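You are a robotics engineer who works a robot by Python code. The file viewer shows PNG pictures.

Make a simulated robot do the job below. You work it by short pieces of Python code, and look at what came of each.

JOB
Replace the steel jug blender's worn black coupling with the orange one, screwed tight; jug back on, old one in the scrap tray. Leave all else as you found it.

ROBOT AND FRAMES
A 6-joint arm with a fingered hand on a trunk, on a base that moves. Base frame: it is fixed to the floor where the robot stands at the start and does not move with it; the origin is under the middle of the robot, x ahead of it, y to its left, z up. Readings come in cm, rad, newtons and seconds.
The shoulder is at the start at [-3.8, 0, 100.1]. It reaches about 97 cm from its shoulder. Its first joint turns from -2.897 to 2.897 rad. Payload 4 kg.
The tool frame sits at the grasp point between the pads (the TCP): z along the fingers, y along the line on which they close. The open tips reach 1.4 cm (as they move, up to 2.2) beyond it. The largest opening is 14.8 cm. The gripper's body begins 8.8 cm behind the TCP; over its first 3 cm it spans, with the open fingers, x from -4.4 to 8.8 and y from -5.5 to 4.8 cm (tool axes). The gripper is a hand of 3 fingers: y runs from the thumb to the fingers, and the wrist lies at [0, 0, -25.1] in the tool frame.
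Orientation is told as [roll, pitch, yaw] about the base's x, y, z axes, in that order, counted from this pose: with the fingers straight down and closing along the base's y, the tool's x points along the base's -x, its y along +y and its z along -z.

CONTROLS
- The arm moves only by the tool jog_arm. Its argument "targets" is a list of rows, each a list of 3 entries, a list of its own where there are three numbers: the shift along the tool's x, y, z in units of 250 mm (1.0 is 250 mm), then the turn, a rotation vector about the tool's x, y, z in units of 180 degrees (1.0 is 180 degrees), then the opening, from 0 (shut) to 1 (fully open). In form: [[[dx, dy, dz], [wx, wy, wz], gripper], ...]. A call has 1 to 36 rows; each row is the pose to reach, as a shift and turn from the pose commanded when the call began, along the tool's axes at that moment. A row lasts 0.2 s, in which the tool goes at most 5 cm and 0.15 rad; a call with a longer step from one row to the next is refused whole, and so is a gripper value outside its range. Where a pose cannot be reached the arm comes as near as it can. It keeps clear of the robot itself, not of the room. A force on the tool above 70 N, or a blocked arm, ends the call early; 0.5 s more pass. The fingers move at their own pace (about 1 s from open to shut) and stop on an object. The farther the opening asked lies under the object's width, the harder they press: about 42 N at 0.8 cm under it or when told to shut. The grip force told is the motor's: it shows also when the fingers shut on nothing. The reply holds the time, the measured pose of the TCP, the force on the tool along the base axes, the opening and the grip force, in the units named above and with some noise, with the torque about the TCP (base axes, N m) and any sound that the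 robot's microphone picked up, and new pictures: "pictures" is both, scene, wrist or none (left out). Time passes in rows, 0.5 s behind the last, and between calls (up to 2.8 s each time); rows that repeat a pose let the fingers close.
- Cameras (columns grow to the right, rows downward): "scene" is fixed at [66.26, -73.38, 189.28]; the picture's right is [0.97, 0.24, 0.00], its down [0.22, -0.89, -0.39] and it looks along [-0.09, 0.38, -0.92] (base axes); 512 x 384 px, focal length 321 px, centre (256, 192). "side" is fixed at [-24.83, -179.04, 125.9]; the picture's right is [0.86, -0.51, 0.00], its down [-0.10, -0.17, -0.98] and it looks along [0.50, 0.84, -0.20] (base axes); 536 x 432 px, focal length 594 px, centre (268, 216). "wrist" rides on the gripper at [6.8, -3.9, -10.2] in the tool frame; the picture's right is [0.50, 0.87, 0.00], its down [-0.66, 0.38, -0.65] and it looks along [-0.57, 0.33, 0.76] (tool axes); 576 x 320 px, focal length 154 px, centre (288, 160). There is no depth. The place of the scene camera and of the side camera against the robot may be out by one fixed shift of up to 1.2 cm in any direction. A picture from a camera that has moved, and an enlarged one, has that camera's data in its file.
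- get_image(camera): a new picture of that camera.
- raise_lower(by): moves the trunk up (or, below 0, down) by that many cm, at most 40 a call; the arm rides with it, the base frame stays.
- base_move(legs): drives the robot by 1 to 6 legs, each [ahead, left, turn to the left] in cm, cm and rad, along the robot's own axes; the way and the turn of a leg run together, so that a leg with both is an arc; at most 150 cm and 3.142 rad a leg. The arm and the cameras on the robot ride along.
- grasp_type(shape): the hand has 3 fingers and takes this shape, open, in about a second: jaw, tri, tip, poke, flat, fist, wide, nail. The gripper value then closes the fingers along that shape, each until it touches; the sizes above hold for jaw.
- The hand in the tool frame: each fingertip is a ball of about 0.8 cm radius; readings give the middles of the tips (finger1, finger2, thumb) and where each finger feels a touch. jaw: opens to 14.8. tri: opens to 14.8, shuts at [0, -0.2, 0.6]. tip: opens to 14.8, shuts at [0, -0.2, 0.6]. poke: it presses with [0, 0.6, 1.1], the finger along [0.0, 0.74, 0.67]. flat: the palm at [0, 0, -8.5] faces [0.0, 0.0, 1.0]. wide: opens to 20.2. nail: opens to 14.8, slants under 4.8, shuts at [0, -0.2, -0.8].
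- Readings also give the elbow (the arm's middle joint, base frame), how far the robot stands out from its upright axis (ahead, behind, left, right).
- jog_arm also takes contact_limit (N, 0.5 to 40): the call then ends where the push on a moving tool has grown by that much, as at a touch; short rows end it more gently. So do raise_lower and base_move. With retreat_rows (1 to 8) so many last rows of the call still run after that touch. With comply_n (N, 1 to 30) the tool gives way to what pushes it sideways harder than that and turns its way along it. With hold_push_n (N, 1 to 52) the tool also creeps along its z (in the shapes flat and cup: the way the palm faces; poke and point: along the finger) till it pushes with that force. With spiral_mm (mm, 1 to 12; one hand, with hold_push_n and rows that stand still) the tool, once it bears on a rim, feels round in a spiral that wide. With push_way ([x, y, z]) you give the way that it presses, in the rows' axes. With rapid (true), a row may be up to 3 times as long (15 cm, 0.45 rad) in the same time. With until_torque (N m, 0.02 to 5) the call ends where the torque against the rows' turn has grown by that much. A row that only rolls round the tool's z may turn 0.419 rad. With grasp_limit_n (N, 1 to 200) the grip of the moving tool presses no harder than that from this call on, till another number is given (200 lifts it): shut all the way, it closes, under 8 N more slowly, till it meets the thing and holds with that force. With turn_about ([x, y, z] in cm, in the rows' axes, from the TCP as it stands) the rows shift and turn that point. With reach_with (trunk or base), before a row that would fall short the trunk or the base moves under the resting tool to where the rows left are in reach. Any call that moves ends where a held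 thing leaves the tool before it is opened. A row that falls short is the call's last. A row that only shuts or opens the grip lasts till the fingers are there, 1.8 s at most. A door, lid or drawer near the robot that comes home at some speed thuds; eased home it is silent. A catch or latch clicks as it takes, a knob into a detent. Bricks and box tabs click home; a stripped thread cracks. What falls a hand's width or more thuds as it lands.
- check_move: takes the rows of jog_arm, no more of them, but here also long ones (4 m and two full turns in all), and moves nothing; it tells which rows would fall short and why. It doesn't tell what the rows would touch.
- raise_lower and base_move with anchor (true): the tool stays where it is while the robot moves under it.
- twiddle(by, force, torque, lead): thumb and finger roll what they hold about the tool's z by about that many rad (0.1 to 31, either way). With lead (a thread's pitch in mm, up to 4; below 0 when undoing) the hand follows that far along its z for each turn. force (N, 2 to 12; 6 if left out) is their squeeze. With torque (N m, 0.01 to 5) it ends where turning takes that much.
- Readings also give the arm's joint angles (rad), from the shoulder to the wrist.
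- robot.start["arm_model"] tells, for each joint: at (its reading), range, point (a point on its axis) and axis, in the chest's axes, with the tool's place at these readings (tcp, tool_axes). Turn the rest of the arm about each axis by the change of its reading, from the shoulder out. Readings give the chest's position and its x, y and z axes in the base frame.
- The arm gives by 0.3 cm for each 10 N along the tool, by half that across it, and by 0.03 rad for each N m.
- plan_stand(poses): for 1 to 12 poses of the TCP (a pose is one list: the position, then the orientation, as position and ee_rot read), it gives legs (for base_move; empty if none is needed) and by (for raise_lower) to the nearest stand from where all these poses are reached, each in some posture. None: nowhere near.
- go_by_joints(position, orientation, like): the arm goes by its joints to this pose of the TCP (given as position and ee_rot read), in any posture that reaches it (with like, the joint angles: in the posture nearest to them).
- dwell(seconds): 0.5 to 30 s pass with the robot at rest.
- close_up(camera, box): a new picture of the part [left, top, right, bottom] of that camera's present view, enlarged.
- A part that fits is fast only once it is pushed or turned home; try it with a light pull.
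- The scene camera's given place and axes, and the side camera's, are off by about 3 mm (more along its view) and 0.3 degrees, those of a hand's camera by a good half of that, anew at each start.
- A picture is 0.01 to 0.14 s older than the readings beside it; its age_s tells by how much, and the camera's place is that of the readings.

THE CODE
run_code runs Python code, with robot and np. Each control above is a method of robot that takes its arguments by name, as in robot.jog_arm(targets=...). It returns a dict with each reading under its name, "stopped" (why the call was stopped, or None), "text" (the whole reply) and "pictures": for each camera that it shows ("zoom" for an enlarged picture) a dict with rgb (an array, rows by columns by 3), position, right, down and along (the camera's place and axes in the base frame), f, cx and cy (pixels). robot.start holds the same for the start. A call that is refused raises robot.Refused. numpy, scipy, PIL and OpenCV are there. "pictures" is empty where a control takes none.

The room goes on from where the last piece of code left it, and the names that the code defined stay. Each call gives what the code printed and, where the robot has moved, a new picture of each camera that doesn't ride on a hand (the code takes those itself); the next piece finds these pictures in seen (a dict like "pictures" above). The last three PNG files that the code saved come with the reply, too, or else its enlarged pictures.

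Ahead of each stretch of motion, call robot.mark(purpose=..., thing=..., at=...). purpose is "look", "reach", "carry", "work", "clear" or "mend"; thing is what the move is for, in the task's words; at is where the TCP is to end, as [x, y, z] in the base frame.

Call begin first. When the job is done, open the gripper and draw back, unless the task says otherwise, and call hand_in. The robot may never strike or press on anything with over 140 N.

Request:
begin()

```text
The code runs in /workdir/runs/start0.
time: 0.0
position: [41.74, -5.86, 116.36]
ee_rot: [-0.001, 0.0, 0.0]
force: [0.3, -1.0, -0.1]
wrist_torque: [0.01, 0.02, -0.02]
finger_gap: 14.79
finger_force: 0.1
shape: jaw
fingertips: [[7.17, 4.11, 0.58], [-7.09, 4.07, 0.62], [0.01, -8.15, 0.62]]
joint angles: [0.157, 0.017, 0.0, 1.311, 0.031, 1.618, -1.724]
elbow: [7.93, -0.67, 136.04]
trunk travel left (down, up): [-15.0, 16.7]
robot x, y, heading: [-0.16, 0.41, 0.001]
stands out: [50.1, 31.6, 36.4, 26.0]
chest position: [-6.65, -0.1, 100.65]
chest axes: [[0.9806, 0.0, -0.196], [0.0, 1.0, 0.0], [0.196, 0.0, 0.9806]]
at 0 s; pictures: scene, side
```

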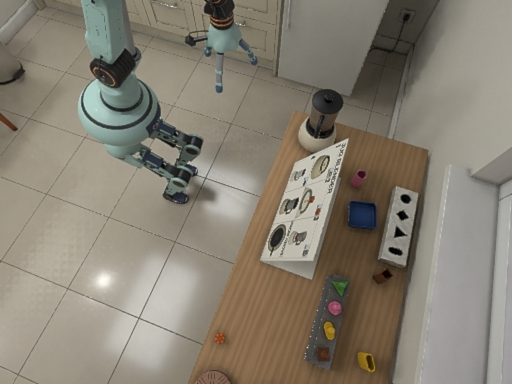

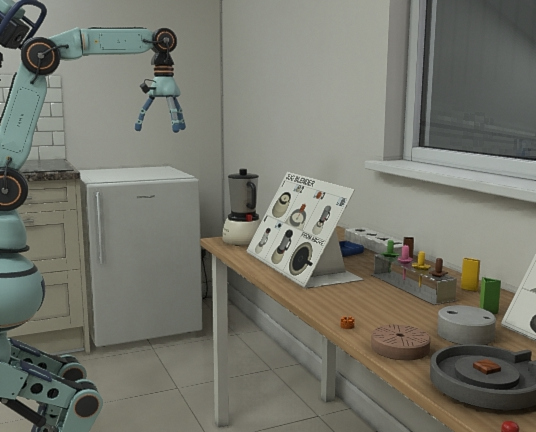

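```python
print(robot.start.keys())
print(robot.start['arm_model'])
from PIL import Image
def save(p,name,scale=1):
    im=Image.fromarray(np.asarray(p['rgb']).astype(np.uint8))
    if scale!=1: im=im.resize((int(im.width*scale),int(im.height*scale)),Image.LANCZOS)
    im.save(name)
def cu(cam,box,name=None):
    r=robot.close_up(camera=cam,box=box)
    p=r['pictures']['zoom']
    if name: save(p,name)
    return p
a=cu('side',[240,160,370,290],'a.png')
b=cu('scene',[245,130,365,290],'b.png')
c=cu('side',[205,160,285,255],'c.png')
print({k:v for k,v in a.items() if k!='rgb'}, a['rgb'].shape)
```

```text
dict_keys(['stopped', 'text', 'time', 'position', 'ee_rot', 'force', 'wrist_torque', 'finger_gap', 'finger_force', 'shape', 'fingertips', 'joint angles', 'elbow', 'trunk travel left (down, up)', 'robot x, y, heading', 'stands out', 'chest position', 'chest axes', 'pictures', 'arm_model'])
{'at': [0.15795, 0.01745, 0.0, 1.31004, 0.03089, 1.61879, -1.72421], 'range': [[-2.86234, 2.86234], [-1.46608, 2.05949], [0.0, 0.0], [0.03491, 2.56563], [-2.86234, 2.86234], [-2.00713, 2.00713], [-3.00197, 3.00197]], 'point': [[3.0, 0.0, -16.75], [3.0, 0.0, 0.0], [3.19, -0.03, 11.23], [7.4, -0.7, 37.37], [17.1, -2.25, 43.72], [39.62, -5.83, 49.38], [41.0, -5.83, 42.52]], 'axis': [[0.0, 0.0, -1.0], [0.1573, 0.9876, 0.0], [0.0, 0.0, 0.0], [0.1573, 0.9876, 0.0], [0.9585, -0.1527, 0.2408], [0.1499, 0.9883, 0.03], [0.1964, 0.0, -0.9805]], 'slides': [False, False, False, False, False, False, False], 'tcp': [44.54, -5.83, 24.8], 'tool_axes': [[-0.9805, 0.0, -0.1964], [0.0001, 1.0, 0.0], [0.1964, 0.0, -0.9805]]}
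{'position': array([ -24.83, -179.04,  125.9 ]), 'right': array([ 0.8606, -0.5092,  0.    ]), 'down': array([-0.1002, -0.1694, -0.9804]), 'along': array([ 0.4993,  0.8438, -0.1968]), 'f': 1972.1, 'cx': 145.0, 'cy': 186.1, 'age_s': 0.109} (432, 536, 3)
at 0 s; pictures: a.png, b.png, c.png
```

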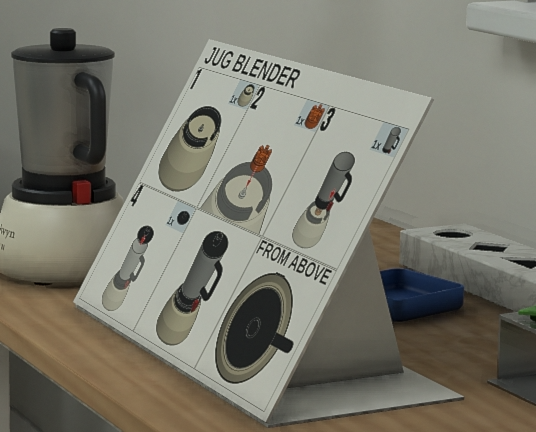

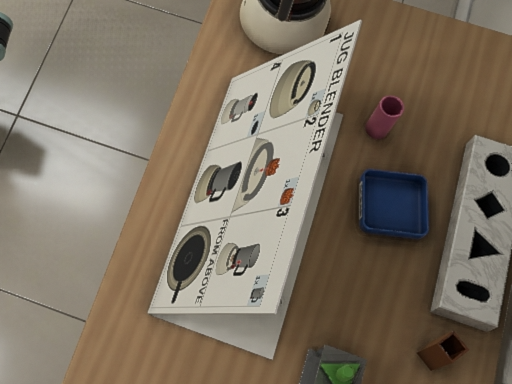

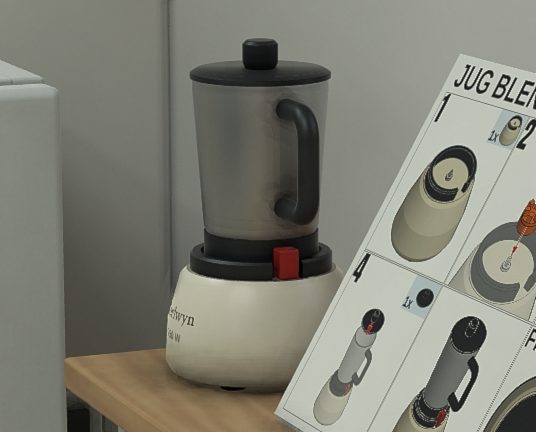

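```python
a=cu('side',[270,165,330,225],'a.png')
b=cu('side',[300,185,360,245],'b.png')
c=cu('side',[245,215,330,285],'c.png')
```

```text
at 0 s; pictures: a.png, b.png, c.png
```

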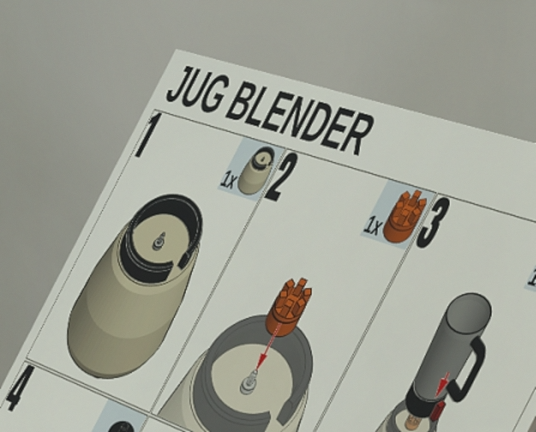

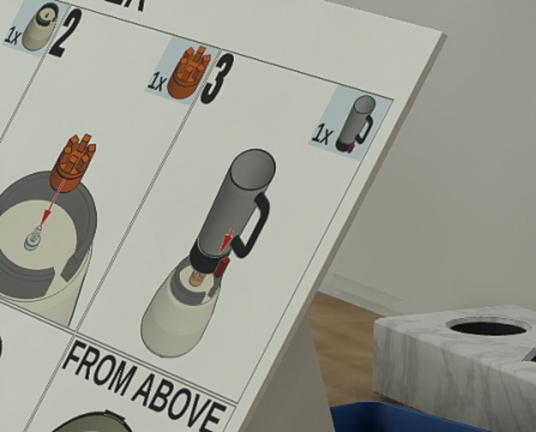

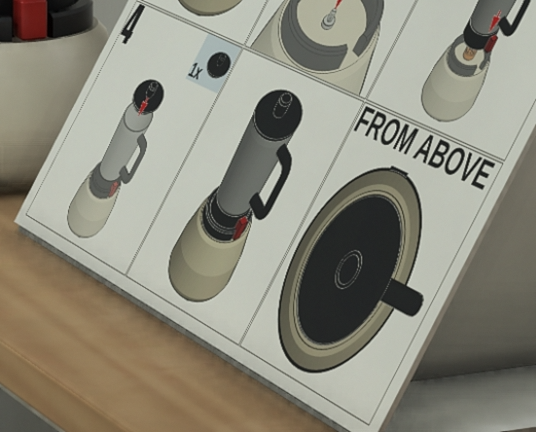

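```python
a=cu('scene',[280,85,365,160],'a.png')
b=cu('scene',[180,315,265,384],'b.png')
c=cu('side',[305,290,400,365],'c.png')
```

```text
at 0 s; pictures: a.png, b.png, c.png
```

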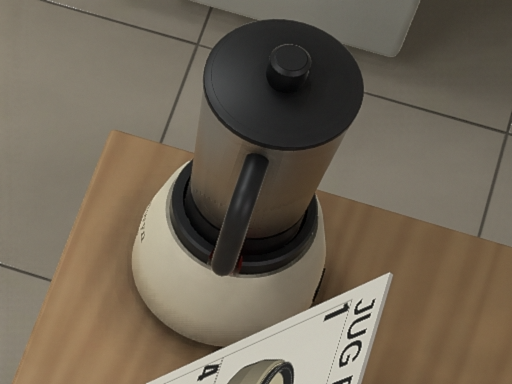

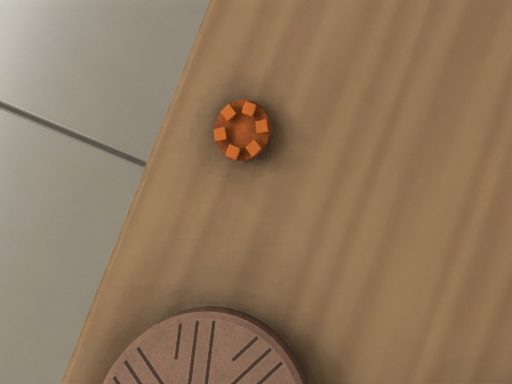

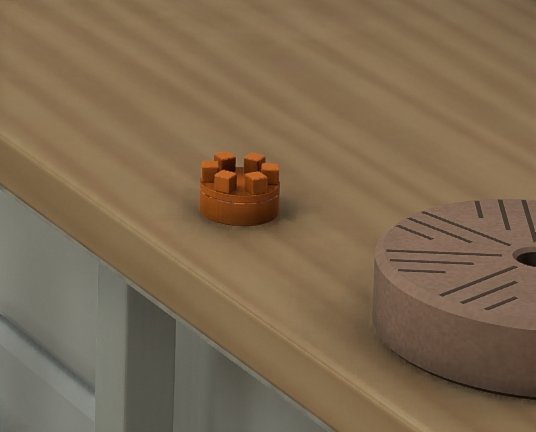

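```python
S=robot.start['pictures']
print({k:{kk:vv for kk,vv in v.items() if kk!='rgb'} for k,v in S.items()})
def ray(p,u,v):
    d=np.array(p['along'])+np.array(p['right'])*(u-p['cx'])/p['f']+np.array(p['down'])*(v-p['cy'])/p['f']
    return np.array(p['position'],float),d/np.linalg.norm(d)
def tri(*obs):
    A=np.zeros((3,3));b=np.zeros(3);rs=[]
    for p,u,v in obs:
        o,d=ray(p,u,v);M=np.eye(3)-np.outer(d,d);A+=M;b+=M@o;rs.append((o,M))
    X=np.linalg.solve(A,b)
    return X.round(2),[round(float(np.linalg.norm(M@(X-o))),2) for o,M in rs]
def onz(p,u,v,z):
    o,d=ray(p,u,v);return (o+d*(z-o[2])/d[2]).round(2)
def proj(p,X):
    d=np.array(X,float)-np.array(p['position']);z=d@np.array(p['along'])
    return np.array([p['cx']+p['f']*(d@np.array(p['right']))/z,p['cy']+p['f']*(d@np.array(p['down']))/z])
sc_bl,sc_or,sd_or=a,b,c
sd_bl=cu('side',[205,160,285,255])
print('orange top',tri((sc_or,241.5,130),(sd_or,240,167)))
print('knob top',tri((sc_bl,290,59),(sd_bl,260,41)))
print('lid top ctr',tri((sc_bl,284,84),(sd_bl,260,71)))
print('table corner',tri((sc_bl,113,130),(S['side'],200,238)))
print('card corner',tri((sc_bl,390,273),(sd_bl,460,55)))
a=cu('scene',[330,150,440,300],'a.png')
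b=cu('side',[330,210,440,300],'b.png')
c=cu('side',[400,230,536,432],'c.png')
```

```text
{'scene': {'position': array([ 66.26, -73.38, 189.28]), 'right': array([0.9719, 0.2354, 0.    ]), 'down': array([ 0.2164, -0.8935, -0.3935]), 'along': array([-0.0926,  0.3824, -0.9193]), 'f': 320.6, 'cx': 256.0, 'cy': 192.0, 'age_s': 0.141}, 'wrist': {'position': array([ 35.02,  -9.77, 126.41]), 'right': array([-0.4999,  0.866 , -0.0009]), 'down': array([0.6544, 0.3784, 0.6546]), 'along': array([ 0.5673,  0.3266, -0.756 ]), 'f': 154.1, 'cx': 288.0, 'cy': 160.0, 'age_s': 0.116}, 'side': {'position': array([ -24.83, -179.04,  125.9 ]), 'right': array([ 0.8606, -0.5092,  0.    ]), 'down': array([-0.1002, -0.1694, -0.9804]), 'along': array([ 0.4993,  0.8438, -0.1968]), 'f': 593.5, 'cx': 268.0, 'cy': 216.0, 'age_s': 0.109}}
orange top (array([ 55.61, -78.66,  76.55]), [0.07, 0.07])
knob top (array([ 73.34,   3.86, 101.07]), [0.04, 0.04])
lid top ctr (array([73.38,  3.79, 98.72]), [0.13, 0.13])
table corner (array([61.76, 15.79, 75.07]), [0.26, 0.26])
card corner (array([ 81.95, -11.34, 101.08]), [0.03, 0.03])
at 0 s; pictures: a.png, b.png, c.png
```

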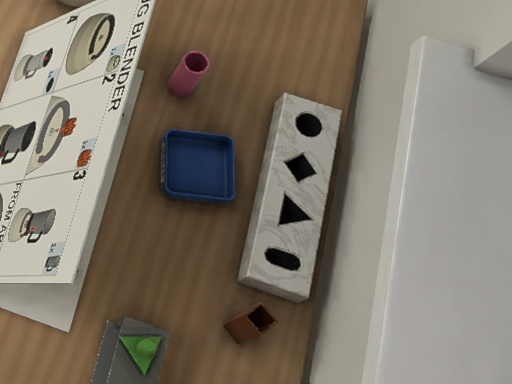

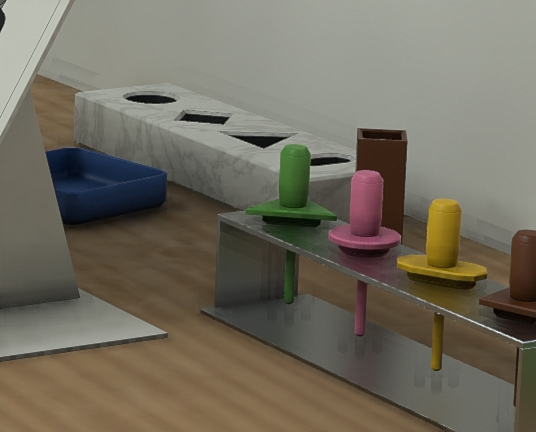

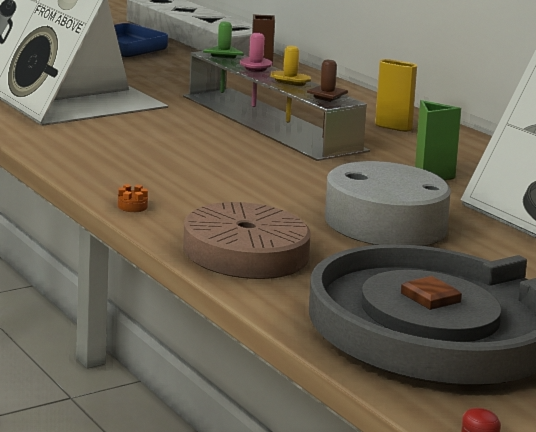

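```python
a=cu('scene',[340,195,385,235],'a.png')
w=robot.get_image(camera='wrist')['pictures']['wrist'];save(w,'b.png',2)
save(S['scene'],'c.png',2.5)
```

```text
at 0 s; pictures: a.png, b.png, c.png
```

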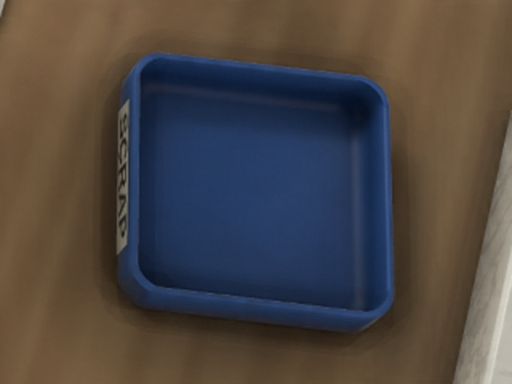

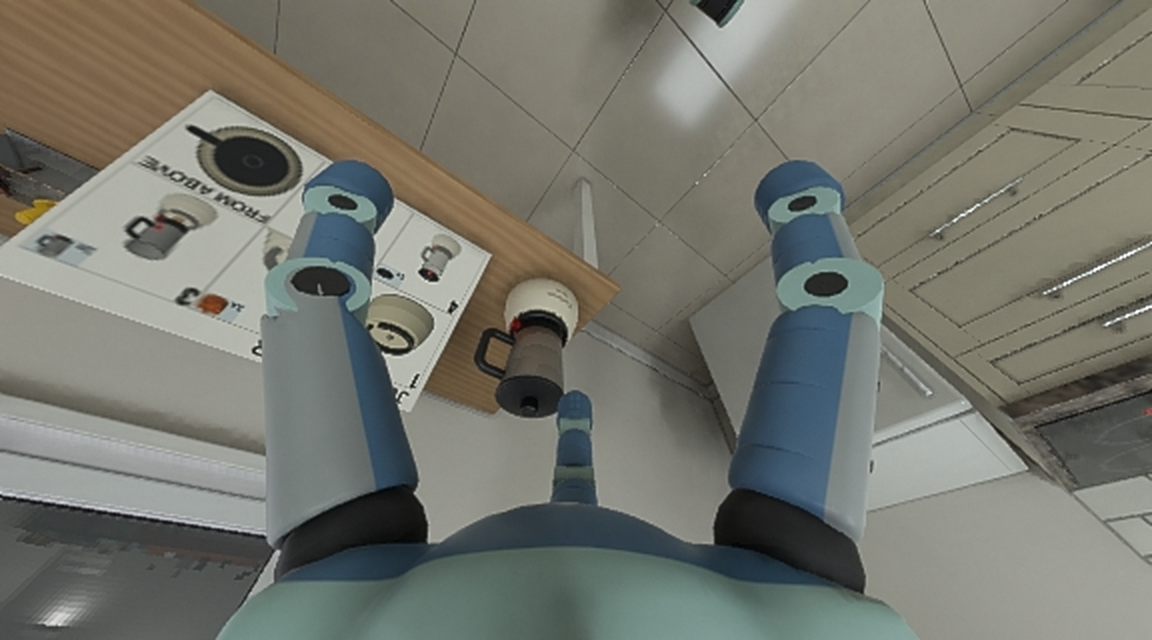

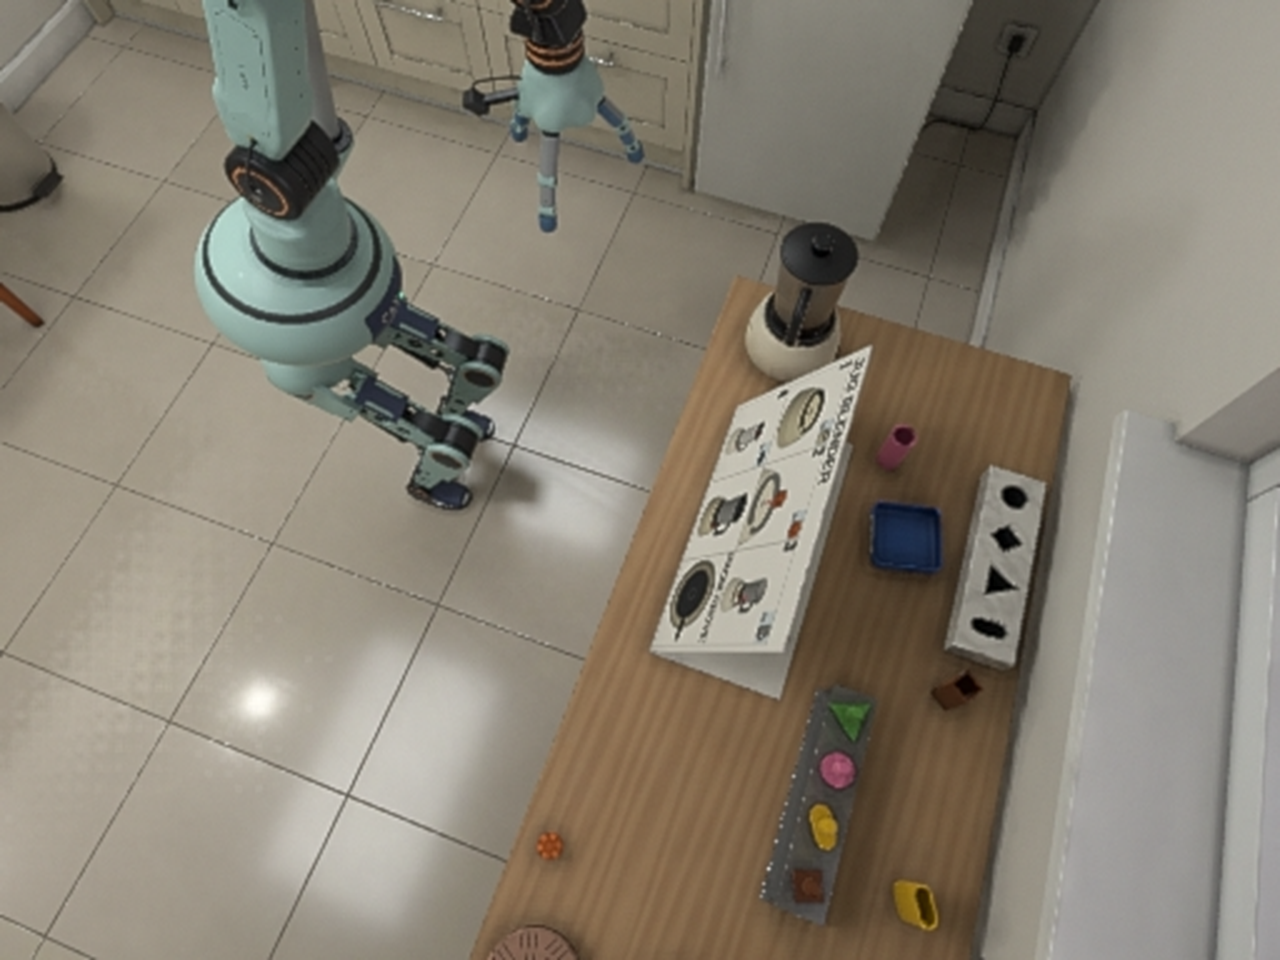

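```python
sc=S['scene'];sd=S['side']
f=lambda u,v,z:onz(sc,u/2.5,v/2.5,z)
for n,(u,v,z) in dict(tc=(737,277,75),tc2=(1070,375,75),edge=(475,958,75),backedge=(975,958,75),cardbl=(735,408,75.5),cardbr=(651,651,75.5),cardtl=(871,346,101),cardtr=(782,652,101),footbr=(780,698,75),footbl=(851,445,75),pink=(903,437,82),pinkb=(890,462,75),blk1=(990,467,80),blk2=(946,650,80),rack1=(817,690,82),rack2=(762,897,75),disc=(534,965,78)).items(): print(n,f(u,v,z))
for u,v in [(135,57),(392,82),(392,312),(133,285),(262,185)]: print('tray',onz(a,u,v,77.8))
tr_sd=cu('side',[330,210,440,300])
print(tri((a,385,305),(tr_sd,164,174)))
sd_bl2=cu('side',[205,163,285,227],'a.png')
sd_bl3=cu('side',[205,195,285,259],'b.png')
wz=cu('wrist',[225,125,305,220],'c.png')
```

```text
tc [62.11 15.46 75.  ]
tc2 [119.     9.03  75.  ]
edge [ 50.06 -93.08  75.  ]
backedge [110.1  -78.54  75.  ]
cardbl [ 66.67 -10.24  75.5 ]
cardbr [ 62.51 -51.26  75.5 ]
cardtl [ 81.91 -11.36 101.  ]
cardtr [ 77.34 -52.94 101.  ]
footbr [ 81.41 -53.28  75.  ]
footbl [ 85.74 -12.14  75.  ]
pink [ 91.9  -12.75  82.  ]
pinkb [ 92.08 -13.65  75.  ]
blk1 [105.56 -13.57  80.  ]
blk2 [101.61 -42.57  80.  ]
rack1 [ 85.01 -52.36  82.  ]
rack2 [ 83.33 -78.12  75.  ]
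disc [ 57.59 -91.59  78.  ]
tray [ 89.99 -22.28  77.8 ]
tray [ 99.81 -20.97  77.8 ]
tray [100.66 -30.3   77.8 ]
tray [ 91.06 -31.54  77.8 ]
tray [ 95.37 -26.39  77.8 ]
(array([100.59, -29.73,  76.98]), [0.06, 0.06])
at 0 s; pictures: a.png, b.png, c.png
```

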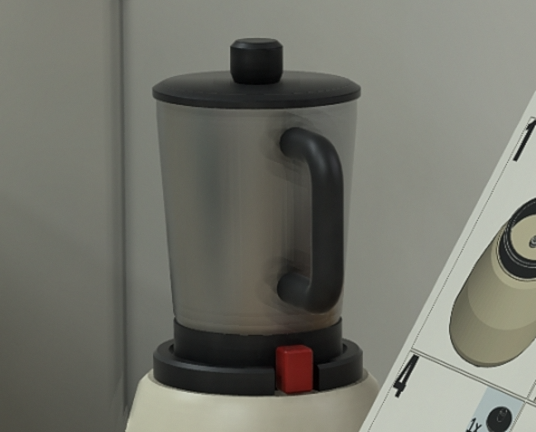

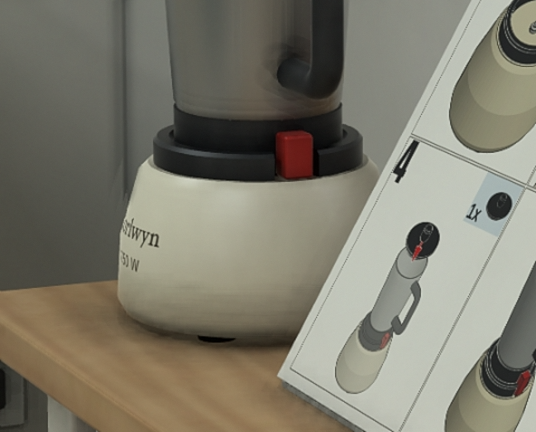

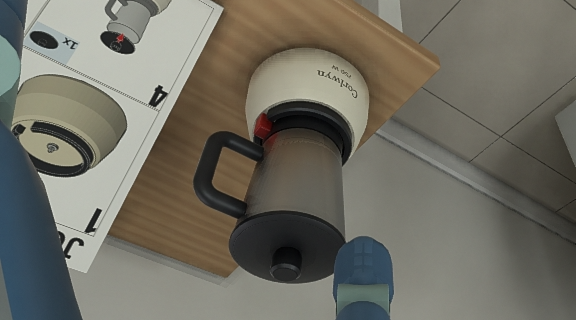

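```python
AX=np.array([73.35,3.83])
def prof(p,u,v,ax=AX):
    o,d=ray(p,u,v)
    t=((ax-o[:2])@d[:2])/(d[:2]@d[:2]);X=o+t*d
    s=np.sign((X[:2]-ax)@np.array(p['right'])[:2])
    return round(float(s*np.linalg.norm(X[:2]-ax)),2),round(float(X[2]),2)
for n,(u,v) in dict(knobL=(230,46),knobR=(283,46),knobbotL=(231,76),lidL=(152,89),lidR=(361,89),lidLb=(153,96),jugtopL=(156,104),jugtopR=(357,104),jugbotL=(173,318),jugbotR=(342,318),collarL=(174,343),ringL=(153,355),ringR=(363,355),ringbotL=(154,373),baseL=(141,383)).items(): print(n,prof(sd_bl2,u,v))
for n,(u,v) in dict(baseL=(117,295),basebot=(123,312)).items(): print(n,prof(sd_bl3,u,v))
print('handle top corner',tri((sd_bl2,326,160),(wz,203,186)))
print('handle bot corner',tri((sd_bl2,327,292),(wz,218,141)))
print('handle top root',tri((sd_bl2,291,141),(wz,241,210),(sc_bl,257,162)))
print('handle bot root',tri((sd_bl2,289,287),(wz,258,153)))
print('lug',tri((sd_bl2,295,350),(wz,262,129)))
print('knob',tri((sd_bl2,256,43),(wz,285,272),(sc_bl,290,59)))
sc_bl2=cu('scene',[295,85,355,160],'a.png')
print(robot.plan_stand(poses=[[73,4,90,0,0,0]]))
```

```text
knobL (-1.43, 100.88)
knobR (1.35, 100.87)
knobbotL (-1.39, 99.3)
lidL (-5.53, 98.65)
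lidR (5.42, 98.59)
lidLb (-5.48, 98.28)
jugtopL (-5.33, 97.86)
jugtopR (5.21, 97.8)
jugbotL (-4.58, 86.43)
jugbotR (4.38, 86.35)
collarL (-4.55, 85.07)
ringL (-5.67, 84.44)
ringR (5.49, 84.35)
ringbotL (-5.63, 83.47)
baseL (-6.32, 82.94)
baseL (-7.7, 76.07)
basebot (-7.39, 75.13)
handle top corner (array([72.31, -5.01, 95.87]), [0.25, 0.25])
handle bot corner (array([72.7 , -4.78, 89.24]), [0.07, 0.07])
handle top root (array([72.75, -1.11, 96.4 ]), [0.16, 0.08, 0.21])
handle bot root (array([72.74, -0.64, 88.83]), [0.04, 0.04])
lug (array([72.82, -0.83, 85.41]), [0.12, 0.12])
knob (array([ 73.36,   4.07, 100.88]), [0.12, 0.12, 0.06])
{'stopped': None, 'text': 'legs: [[22.5, 0.0, 0.0]]\nby: 0.0', 'legs': [[22.5, 0.0, 0.0]], 'by': 0.0, 'pictures': {}}
at 0 s; pictures: scene, side, a.png
```

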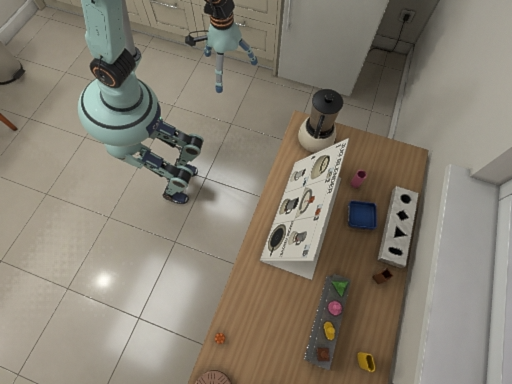

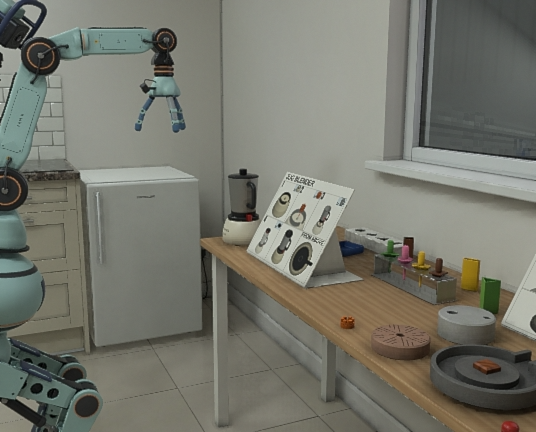

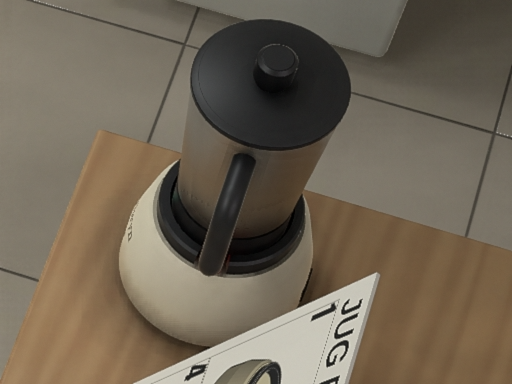

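```python
hd=cu('side',[115,50,215,140],'a.png')
hd2=cu('scene',[175,0,275,100],'b.png')
lg=cu('side',[0,230,240,432],'c.png')
for t in [[7.1,4.1,.6],[-7.1,4.1,.6],[0,-8.2,.6],[0,0,-8.5],[0,0,-13.6],[0,0,-25.1],[6.8,-3.9,-10.2]]:
    X=np.array([41.74,-5.86,116.36])+np.array([-t[0],t[1],-t[2]])
    print(t,proj(hd,X).round(),proj(hd2,X).round())
print(hd['f'])
```

```text
[7.1, 4.1, 0.6] [148. 387.] [201. 210.]
[-7.1, 4.1, 0.6] [356. 381.] [374. 242.]
[0, -8.2, 0.6] [326. 394.] [244. 346.]
[0, 0, -8.5] [272. 242.] [263. 169.]
[0, 0, -13.6] [270. 159.] [257. 107.]
[0, 0, -25.1] [263. -31.] [239. -63.]
[6.8, -3.9, -10.2] [189. 214.] [151. 172.]
2848.6
at 0 s; pictures: a.png, b.png, c.png
```

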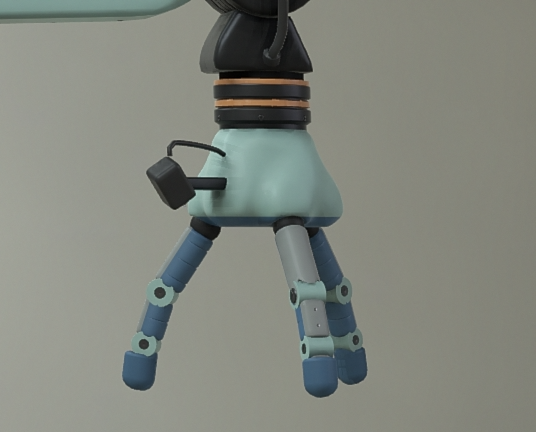

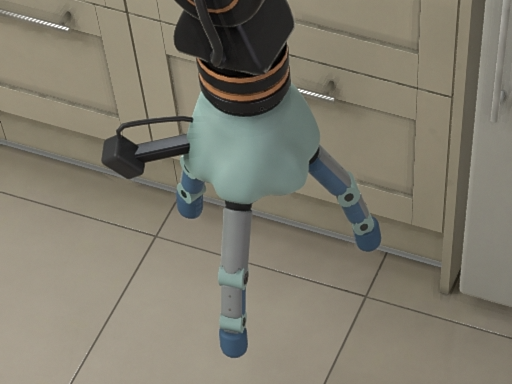

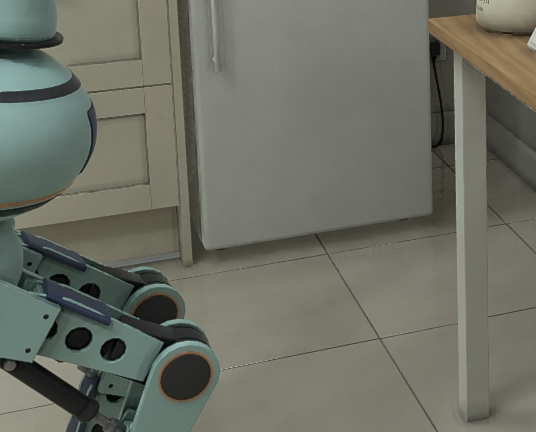

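```python
from scipy.spatial.transform import Rotation as Rot
R0=np.diag([-1.,1,-1])
def Rof(e): return Rot.from_euler('xyz',e).as_matrix()@R0
st=robot.start
P=np.array(st['position']);R=Rof(st['ee_rot'])
for t,a1,a2 in zip(st['fingertips'],[(138.5,375),(352,369),(320,381)],[(190,206),(368,238),(234,343)]):
    X,res=tri((hd,*a1),(hd2,*a2));print(X,res,(P+R@np.array(t)-X).round(2))
print('knee',tri((lg,185,375),(sc,452/2.5,456/2.5)))
print('leg',onz(lg,474,418,0), onz(sd,328,398,0))
y=-1.15
poses=[[73.4,3.9,96,0,0,y],[73.4,3.9,108,0,0,y],[93,3,103,0,0,y],[93,3,88,0,0,y],[73.4,3.9,85,0,0,y],[95.4,-26.4,79,0,0,y],[92,-26.4,108,0,0,y],[55.6,-78.7,76,0,0,y]]
print(robot.plan_stand(poses=poses)['text'])
a=cu('side',[0,0,200,230],'a.png')
b=cu('scene',[60,0,260,220],'b.png')
```

```text
[ 33.96  -2.22 116.54] [0.07, 0.07] [ 0.61  0.47 -0.76]
[ 48.44  -2.21 116.58] [0.04, 0.04] [ 0.39  0.42 -0.84]
[ 41.2  -14.55 116.57] [0.02, 0.02] [ 0.53  0.54 -0.82]
knee (array([ 11.06, -13.73,  36.66]), [0.21, 0.21])
leg [67.2  12.04  0.  ] [115.78   8.34   0.  ]
legs: [[45.0, -22.5, 0.0]]
by: 10.0
at 0 s; pictures: scene, side, a.png, b.png
```

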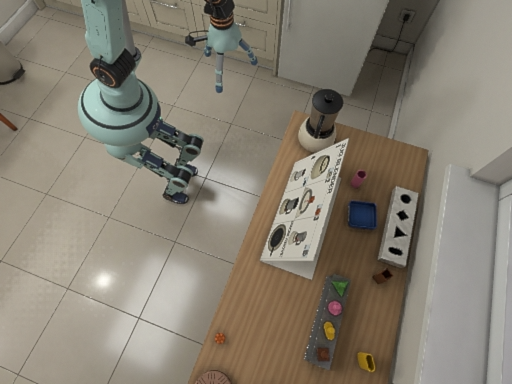

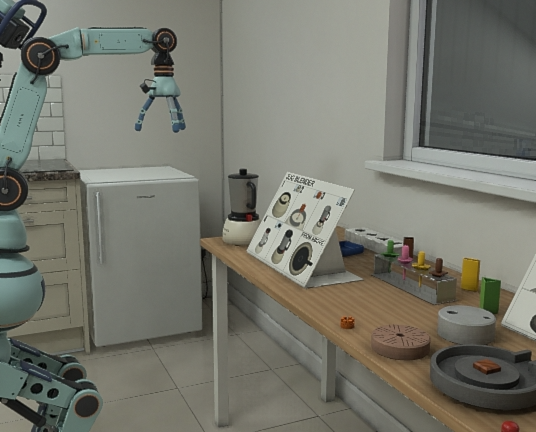

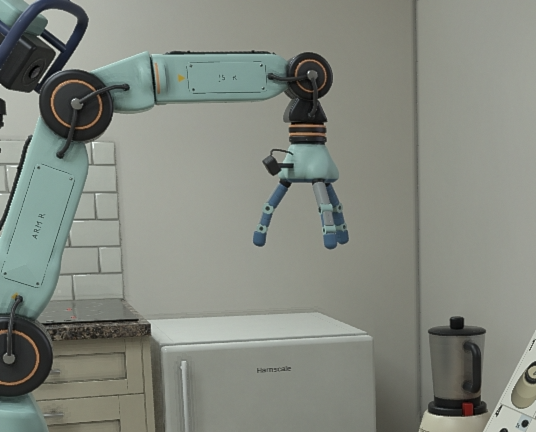

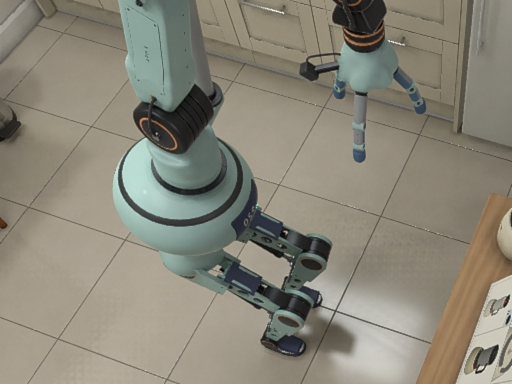

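```python
SH=np.array([0.5,0.48,-0.8])
def fix(p):
    p=dict(p);p['position']=np.array(p['position'])+SH;return p
def cuf(cam,box,name=None):
    p=cu(cam,box,name)
    return p if cam=='wrist' else fix(p)
last={}
def show(r,keys=('time','stopped','position','ee_rot','force','wrist_torque','finger_gap','finger_force','joint angles')):
    global last
    last=r
    print(' | '.join(f"{k}: {r.get(k)}" for k in keys))
robot.mark(purpose='reach',thing='jug',at=[73.9,4.4,95.5])
r=robot.base_move(legs=[[43,-24,0]])
last=r;print(r['text'])
```

```text
time: 3.2
position: [85.56, -29.85, 116.22]
ee_rot: [-0.001, 0.0, -0.002]
force: [0.0, -0.3, -0.5]
wrist_torque: [-0.01, -0.01, -0.04]
finger_gap: 14.79
finger_force: 0.1
shape: jaw
fingertips: [[7.17, 4.11, 0.58], [-7.09, 4.07, 0.62], [0.01, -8.15, 0.62]]
joint angles: [0.157, 0.017, 0.0, 1.311, 0.031, 1.618, -1.724]
elbow: [51.49, -24.64, 135.86]
trunk travel left (down, up): [-15.0, 16.7]
robot x, y, heading: [43.42, -23.76, -0.005]
stands out: [50.1, 31.6, 36.4, 26.0]
chest position: [37.09, -23.89, 100.64]
chest axes: [[0.9805, -0.0015, -0.1963], [0.0016, 1.0, 0.0001], [0.1963, -0.0004, 0.9805]]
at 3 s; pictures: scene, side
```

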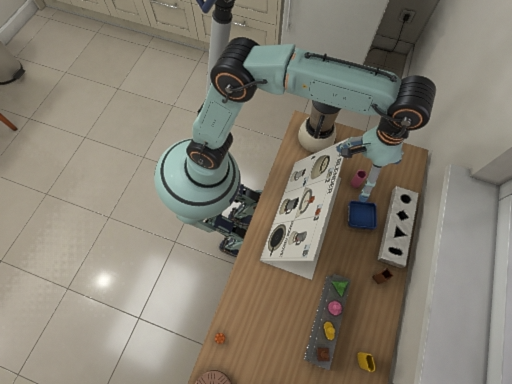

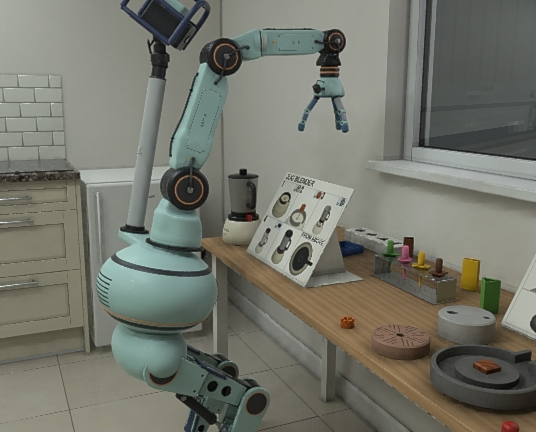

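```python
from scipy.interpolate import PchipInterpolator, CubicSpline
cmd={'p':np.array(last['position'],float),'R':Rof(last['ee_rot']),'g':1.0}
def sync(r=None):
    r=r or last
    cmd['p']=np.array(r['position'],float);cmd['R']=Rof(r['ee_rot'])
def Ry_(yaw): return Rof([0,0,yaw])
def row(p,R,g):
    return [list(map(float,cmd['R'].T@(np.array(p)-cmd['p'])/25)),list(map(float,Rot.from_matrix(cmd['R'].T@R).as_rotvec()/np.pi)),float(np.clip(g,0,1))]
def eul(R): return Rot.from_matrix(R@R0).as_euler('xyz')
def path(wps,v=3.5,w=0.13,nmin=2):
    # wps: list of (x,y,z,yaw,grip) or (x,y,z,yaw,grip,roll,pitch)
    e=eul(cmd['R'])
    K=[list(cmd['p'])+[e[2],cmd['g'],e[0],e[1]]]+[list(k)+[0,0][:7-len(k)] for k in wps]
    K=np.array(K,float)
    d=np.maximum(np.maximum(np.linalg.norm(np.diff(K[:,:3],axis=0),axis=1)/v,np.linalg.norm(np.diff(K[:,[3,5,6]],axis=0),axis=1)/w),0.3)
    s=np.r_[0,np.cumsum(d)]
    F=PchipInterpolator(s,K,axis=0)
    n=max(nmin,int(np.ceil(s[-1]))+1)
    while True:
        t=np.linspace(0,1,n+1);ta=min(0.5,2.5/n)
        tt=np.linspace(0,1,1001);vel=np.minimum(1,np.minimum(tt,1-tt)/ta+0.05);u=np.cumsum(vel);u=(u-u[0])/(u[-1]-u[0])
        Q=F(np.interp(t,tt,u)*s[-1])
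        if np.linalg.norm(np.diff(Q[:,:3],axis=0),axis=1).max()<=min(4.9,v*1.25) and np.linalg.norm(np.diff(Q[:,[3,5,6]],axis=0),axis=1).max()<=0.147: break
        n+=1
    return [(q[:3],Rof([q[5],q[6],q[3]]),q[4]) for q in Q[1:]]
def run(poses,**kw):
    rows=[row(*q) for q in poses]
    r=robot.jog_arm(targets=rows,**kw)
    show(r)
    if r['stopped'] or any(k in kw for k in ('hold_push_n','comply_n')):
        sync(r);print(r['text'])
    else:
        cmd['p']=np.array(poses[-1][0],float);cmd['R']=poses[-1][1]
    cmd['g']=float(poses[-1][2])
    return r
def go(wps,v=3.5,w=0.13,nmin=2,**kw): return run(path(wps,v,w,nmin),**kw)
YJ=-1.16
print(robot.check_move(targets=[row(p,Ry_(YJ),1) for p in [[73.9,4.4,106],[73.9,4.4,95],[73.9,4.4,102],[93.5,3.5,102],[93.5,3.5,86],[93.5,3.5,98],[73.9,4.4,98],[73.9,4.4,84],[73.9,4.4,105],[90,-18,108],[95.9,-26,100],[95.9,-26,77],[95.9,-26,106],[70,-60,106],[56,-78.2,90],[56,-78.2,75]]])['text'])
w0=robot.get_image(camera='wrist')['pictures']['wrist'];save(w0,'a.png',2)
```

```text
every row is in reach
fingertips at the last pose, as now bent (base frame): [[56.9, -70.0, 74.4], [62.6, -83.0, 74.4], [48.5, -81.4, 74.4]]
at 3 s; pictures: scene, side, a.png
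```

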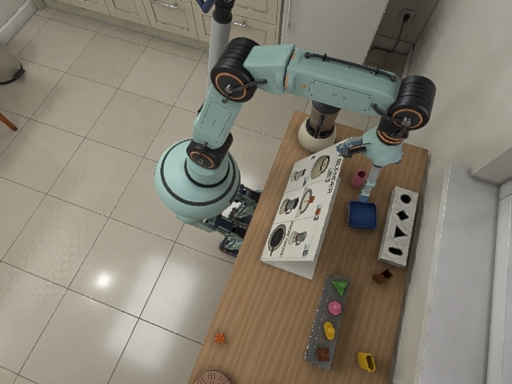

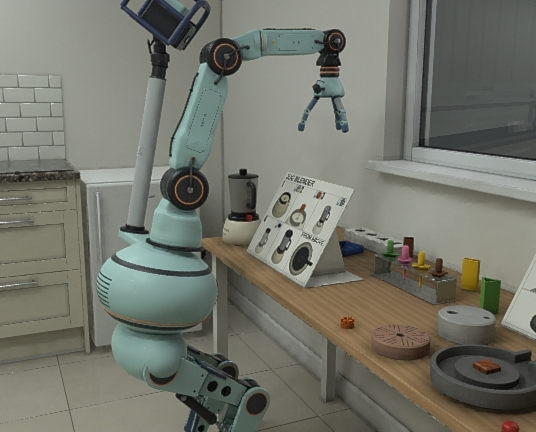

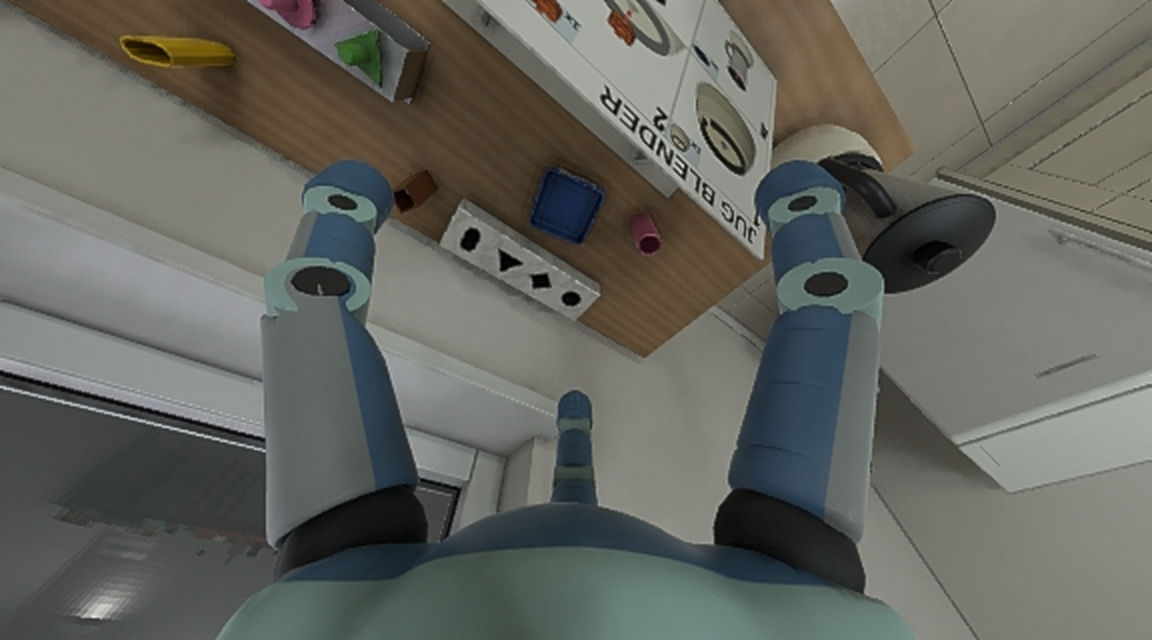

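```python
robot.mark(purpose='reach',thing='jug',at=[73.9,4.4,95.5])
r=go([(77,-4,112,YJ*0.85,0.92),(73.87,4.37,103,YJ,0.9)],v=4)
print(r['fingertips'])
w1=robot.get_image(camera='wrist')['pictures']['wrist'];save(w1,'a.png',2)
s1=cuf('side',[195,120,295,220],'b.png')
c1=cuf('scene',[280,50,380,160],'c.png')
```

```text
time: 6.7 | stopped: None | position: [73.89, 4.4, 102.89] | ee_rot: [0.0, 0.0, -1.16] | force: [0.1, 0.1, -0.5] | wrist_torque: [-0.07, -0.01, -0.01] | finger_gap: 13.26 | finger_force: 0.1 | joint angles: [-0.794, 0.033, 0.0, 1.738, -0.147, 1.236, 0.422]
[[6.47, 3.83, 0.49], [-6.48, 3.63, 0.54], [0.02, -7.45, 0.62]]
at 7 s; pictures: scene, side, a.png, b.png, c.png
```

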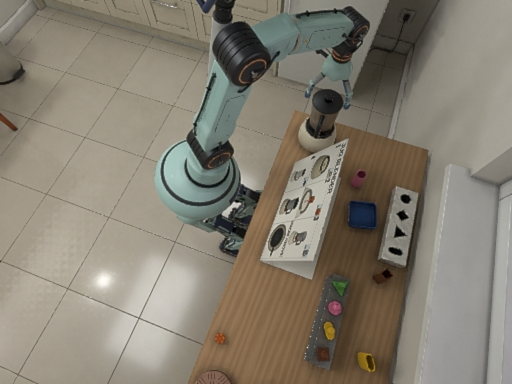

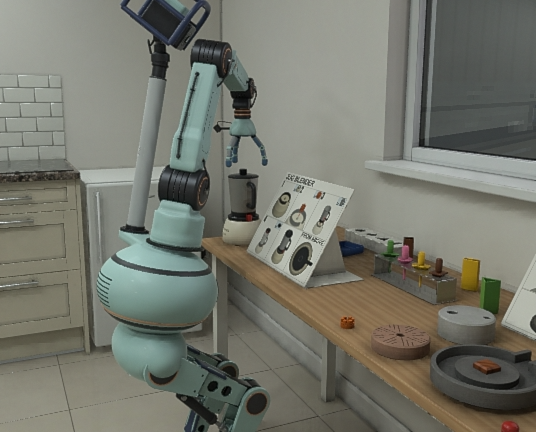

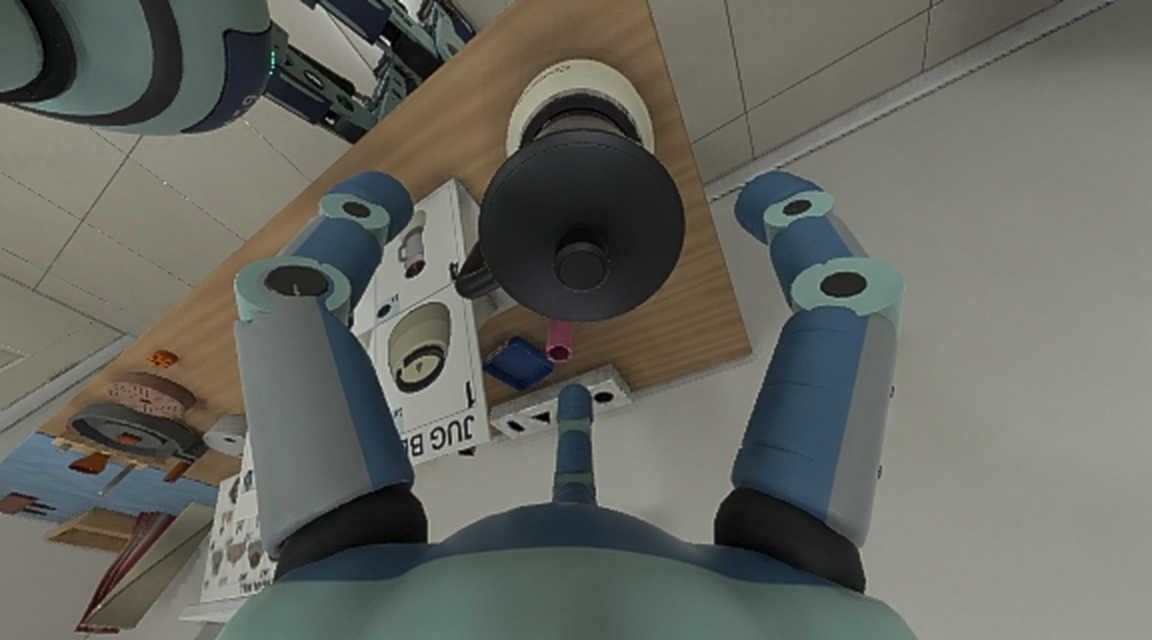

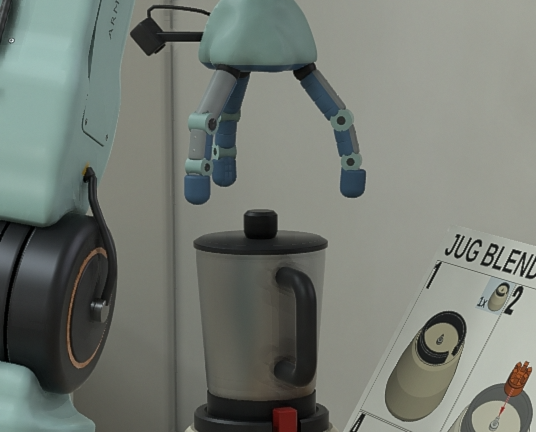

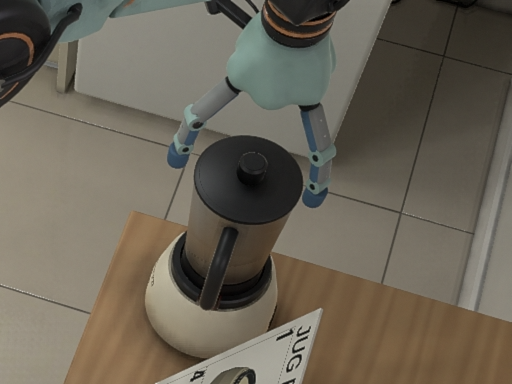

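```python
from scipy.optimize import least_squares
def fitcircle(p,pts,z):
    X=np.array([onz(p,u,v,z)[:2] for u,v in pts])
    s=least_squares(lambda q:np.linalg.norm(X-q[:2],axis=1)-q[2],[*X.mean(0),2]);return s.x.round(2),np.abs(s.fun).max().round(2)
print(tri((w1,291,133),(s1,260.5,212),(c1,253.5,163)))
print(onz(w1,291,133,100.1))
wz1=cu('wrist',[220,20,365,170],'a.png')
P=np.array(last['position']);R=Rof(last['ee_rot'])
for t in last['fingertips']: print(proj(s1,P+R@np.array(t)).round(1),proj(c1,P+R@np.array(t)).round(1),(2*proj(w1,P+R@np.array(t))).round(1))
```

```text
(array([ 73.96,   4.48, 100.18]), [0.1, 0.09, 0.12])
[ 74.09   4.5  100.1 ]
[228.4 176.6] [278.4  90.4] [764.5 206.1]
[351.8 187.3] [313.1 195.9] [576.  394.2]
[202.2 195.6] [182.6 158.4] [397.1 203.2]
at 7 s; pictures: a.png
```

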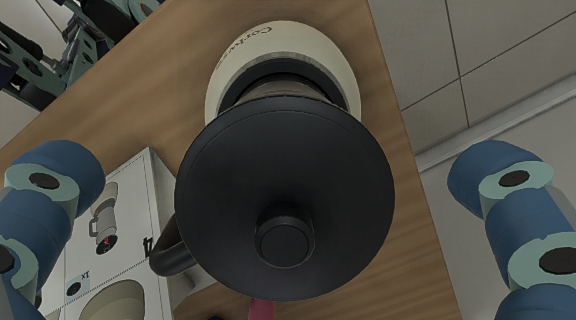

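```python
JX,JY=74.0,4.48
robot.mark(purpose='reach',thing='jug',at=[JX,JY,94.4])
ps=path([(JX,JY,99,YJ,0.9),(JX,JY,94.4,YJ,0.88)],v=2.5)
ps+=[(ps[-1][0],ps[-1][1],0.55)]*2
r=run(ps,grasp_limit_n=30)
print(r['text'])
w2=robot.get_image(camera='wrist')['pictures']['wrist'];save(w2,'a.png',2)
s2=cuf('side',[205,150,285,230],'b.png')
c2=cuf('scene',[285,70,365,160],'c.png')
```

```text
time: 9.8 | stopped: None | position: [74.0, 4.61, 94.39] | ee_rot: [0.001, 0.002, -1.16] | force: [-0.6, -0.8, -0.2] | wrist_torque: [0.03, -0.01, 0.0] | finger_gap: 9.17 | finger_force: 29.8 | joint angles: [-0.768, 0.115, 0.0, 1.888, -0.161, 1.0, 0.435]
time: 9.8
position: [74.0, 4.61, 94.39]
ee_rot: [0.001, 0.002, -1.16]
force: [-0.6, -0.8, -0.2]
mean force: [-0.03, 0.13, 0.31]
wrist_torque: [0.03, -0.01, 0.0]
finger_gap: 9.17
finger_force: 29.8
shape: jaw
fingertips: [[4.69, 2.47, 0.6], [-5.01, 2.78, 0.66], [-0.03, -5.3, 0.55]]
touch: [[4.24, 2.39, 0.65], [-4.6, 2.79, 0.59], [-0.11, -4.78, 0.51]]
joint angles: [-0.768, 0.115, 0.0, 1.888, -0.161, 1.0, 0.435]
elbow: [52.77, -18.4, 135.06]
joints allow a turn about the tool's z of: [2.443, -3.316]
trunk travel left (down, up): [-15.0, 16.7]
robot x, y, heading: [43.45, -23.78, -0.005]
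stands out: [37.2, 31.6, 36.6, 26.0]
chest position: [37.09, -23.89, 100.63]
chest axes: [[0.9806, -0.0015, -0.196], [0.0015, 1.0, -0.0001], [0.196, -0.0002, 0.9806]]
at 10 s; pictures: scene, side, a.png, b.png, c.png
```

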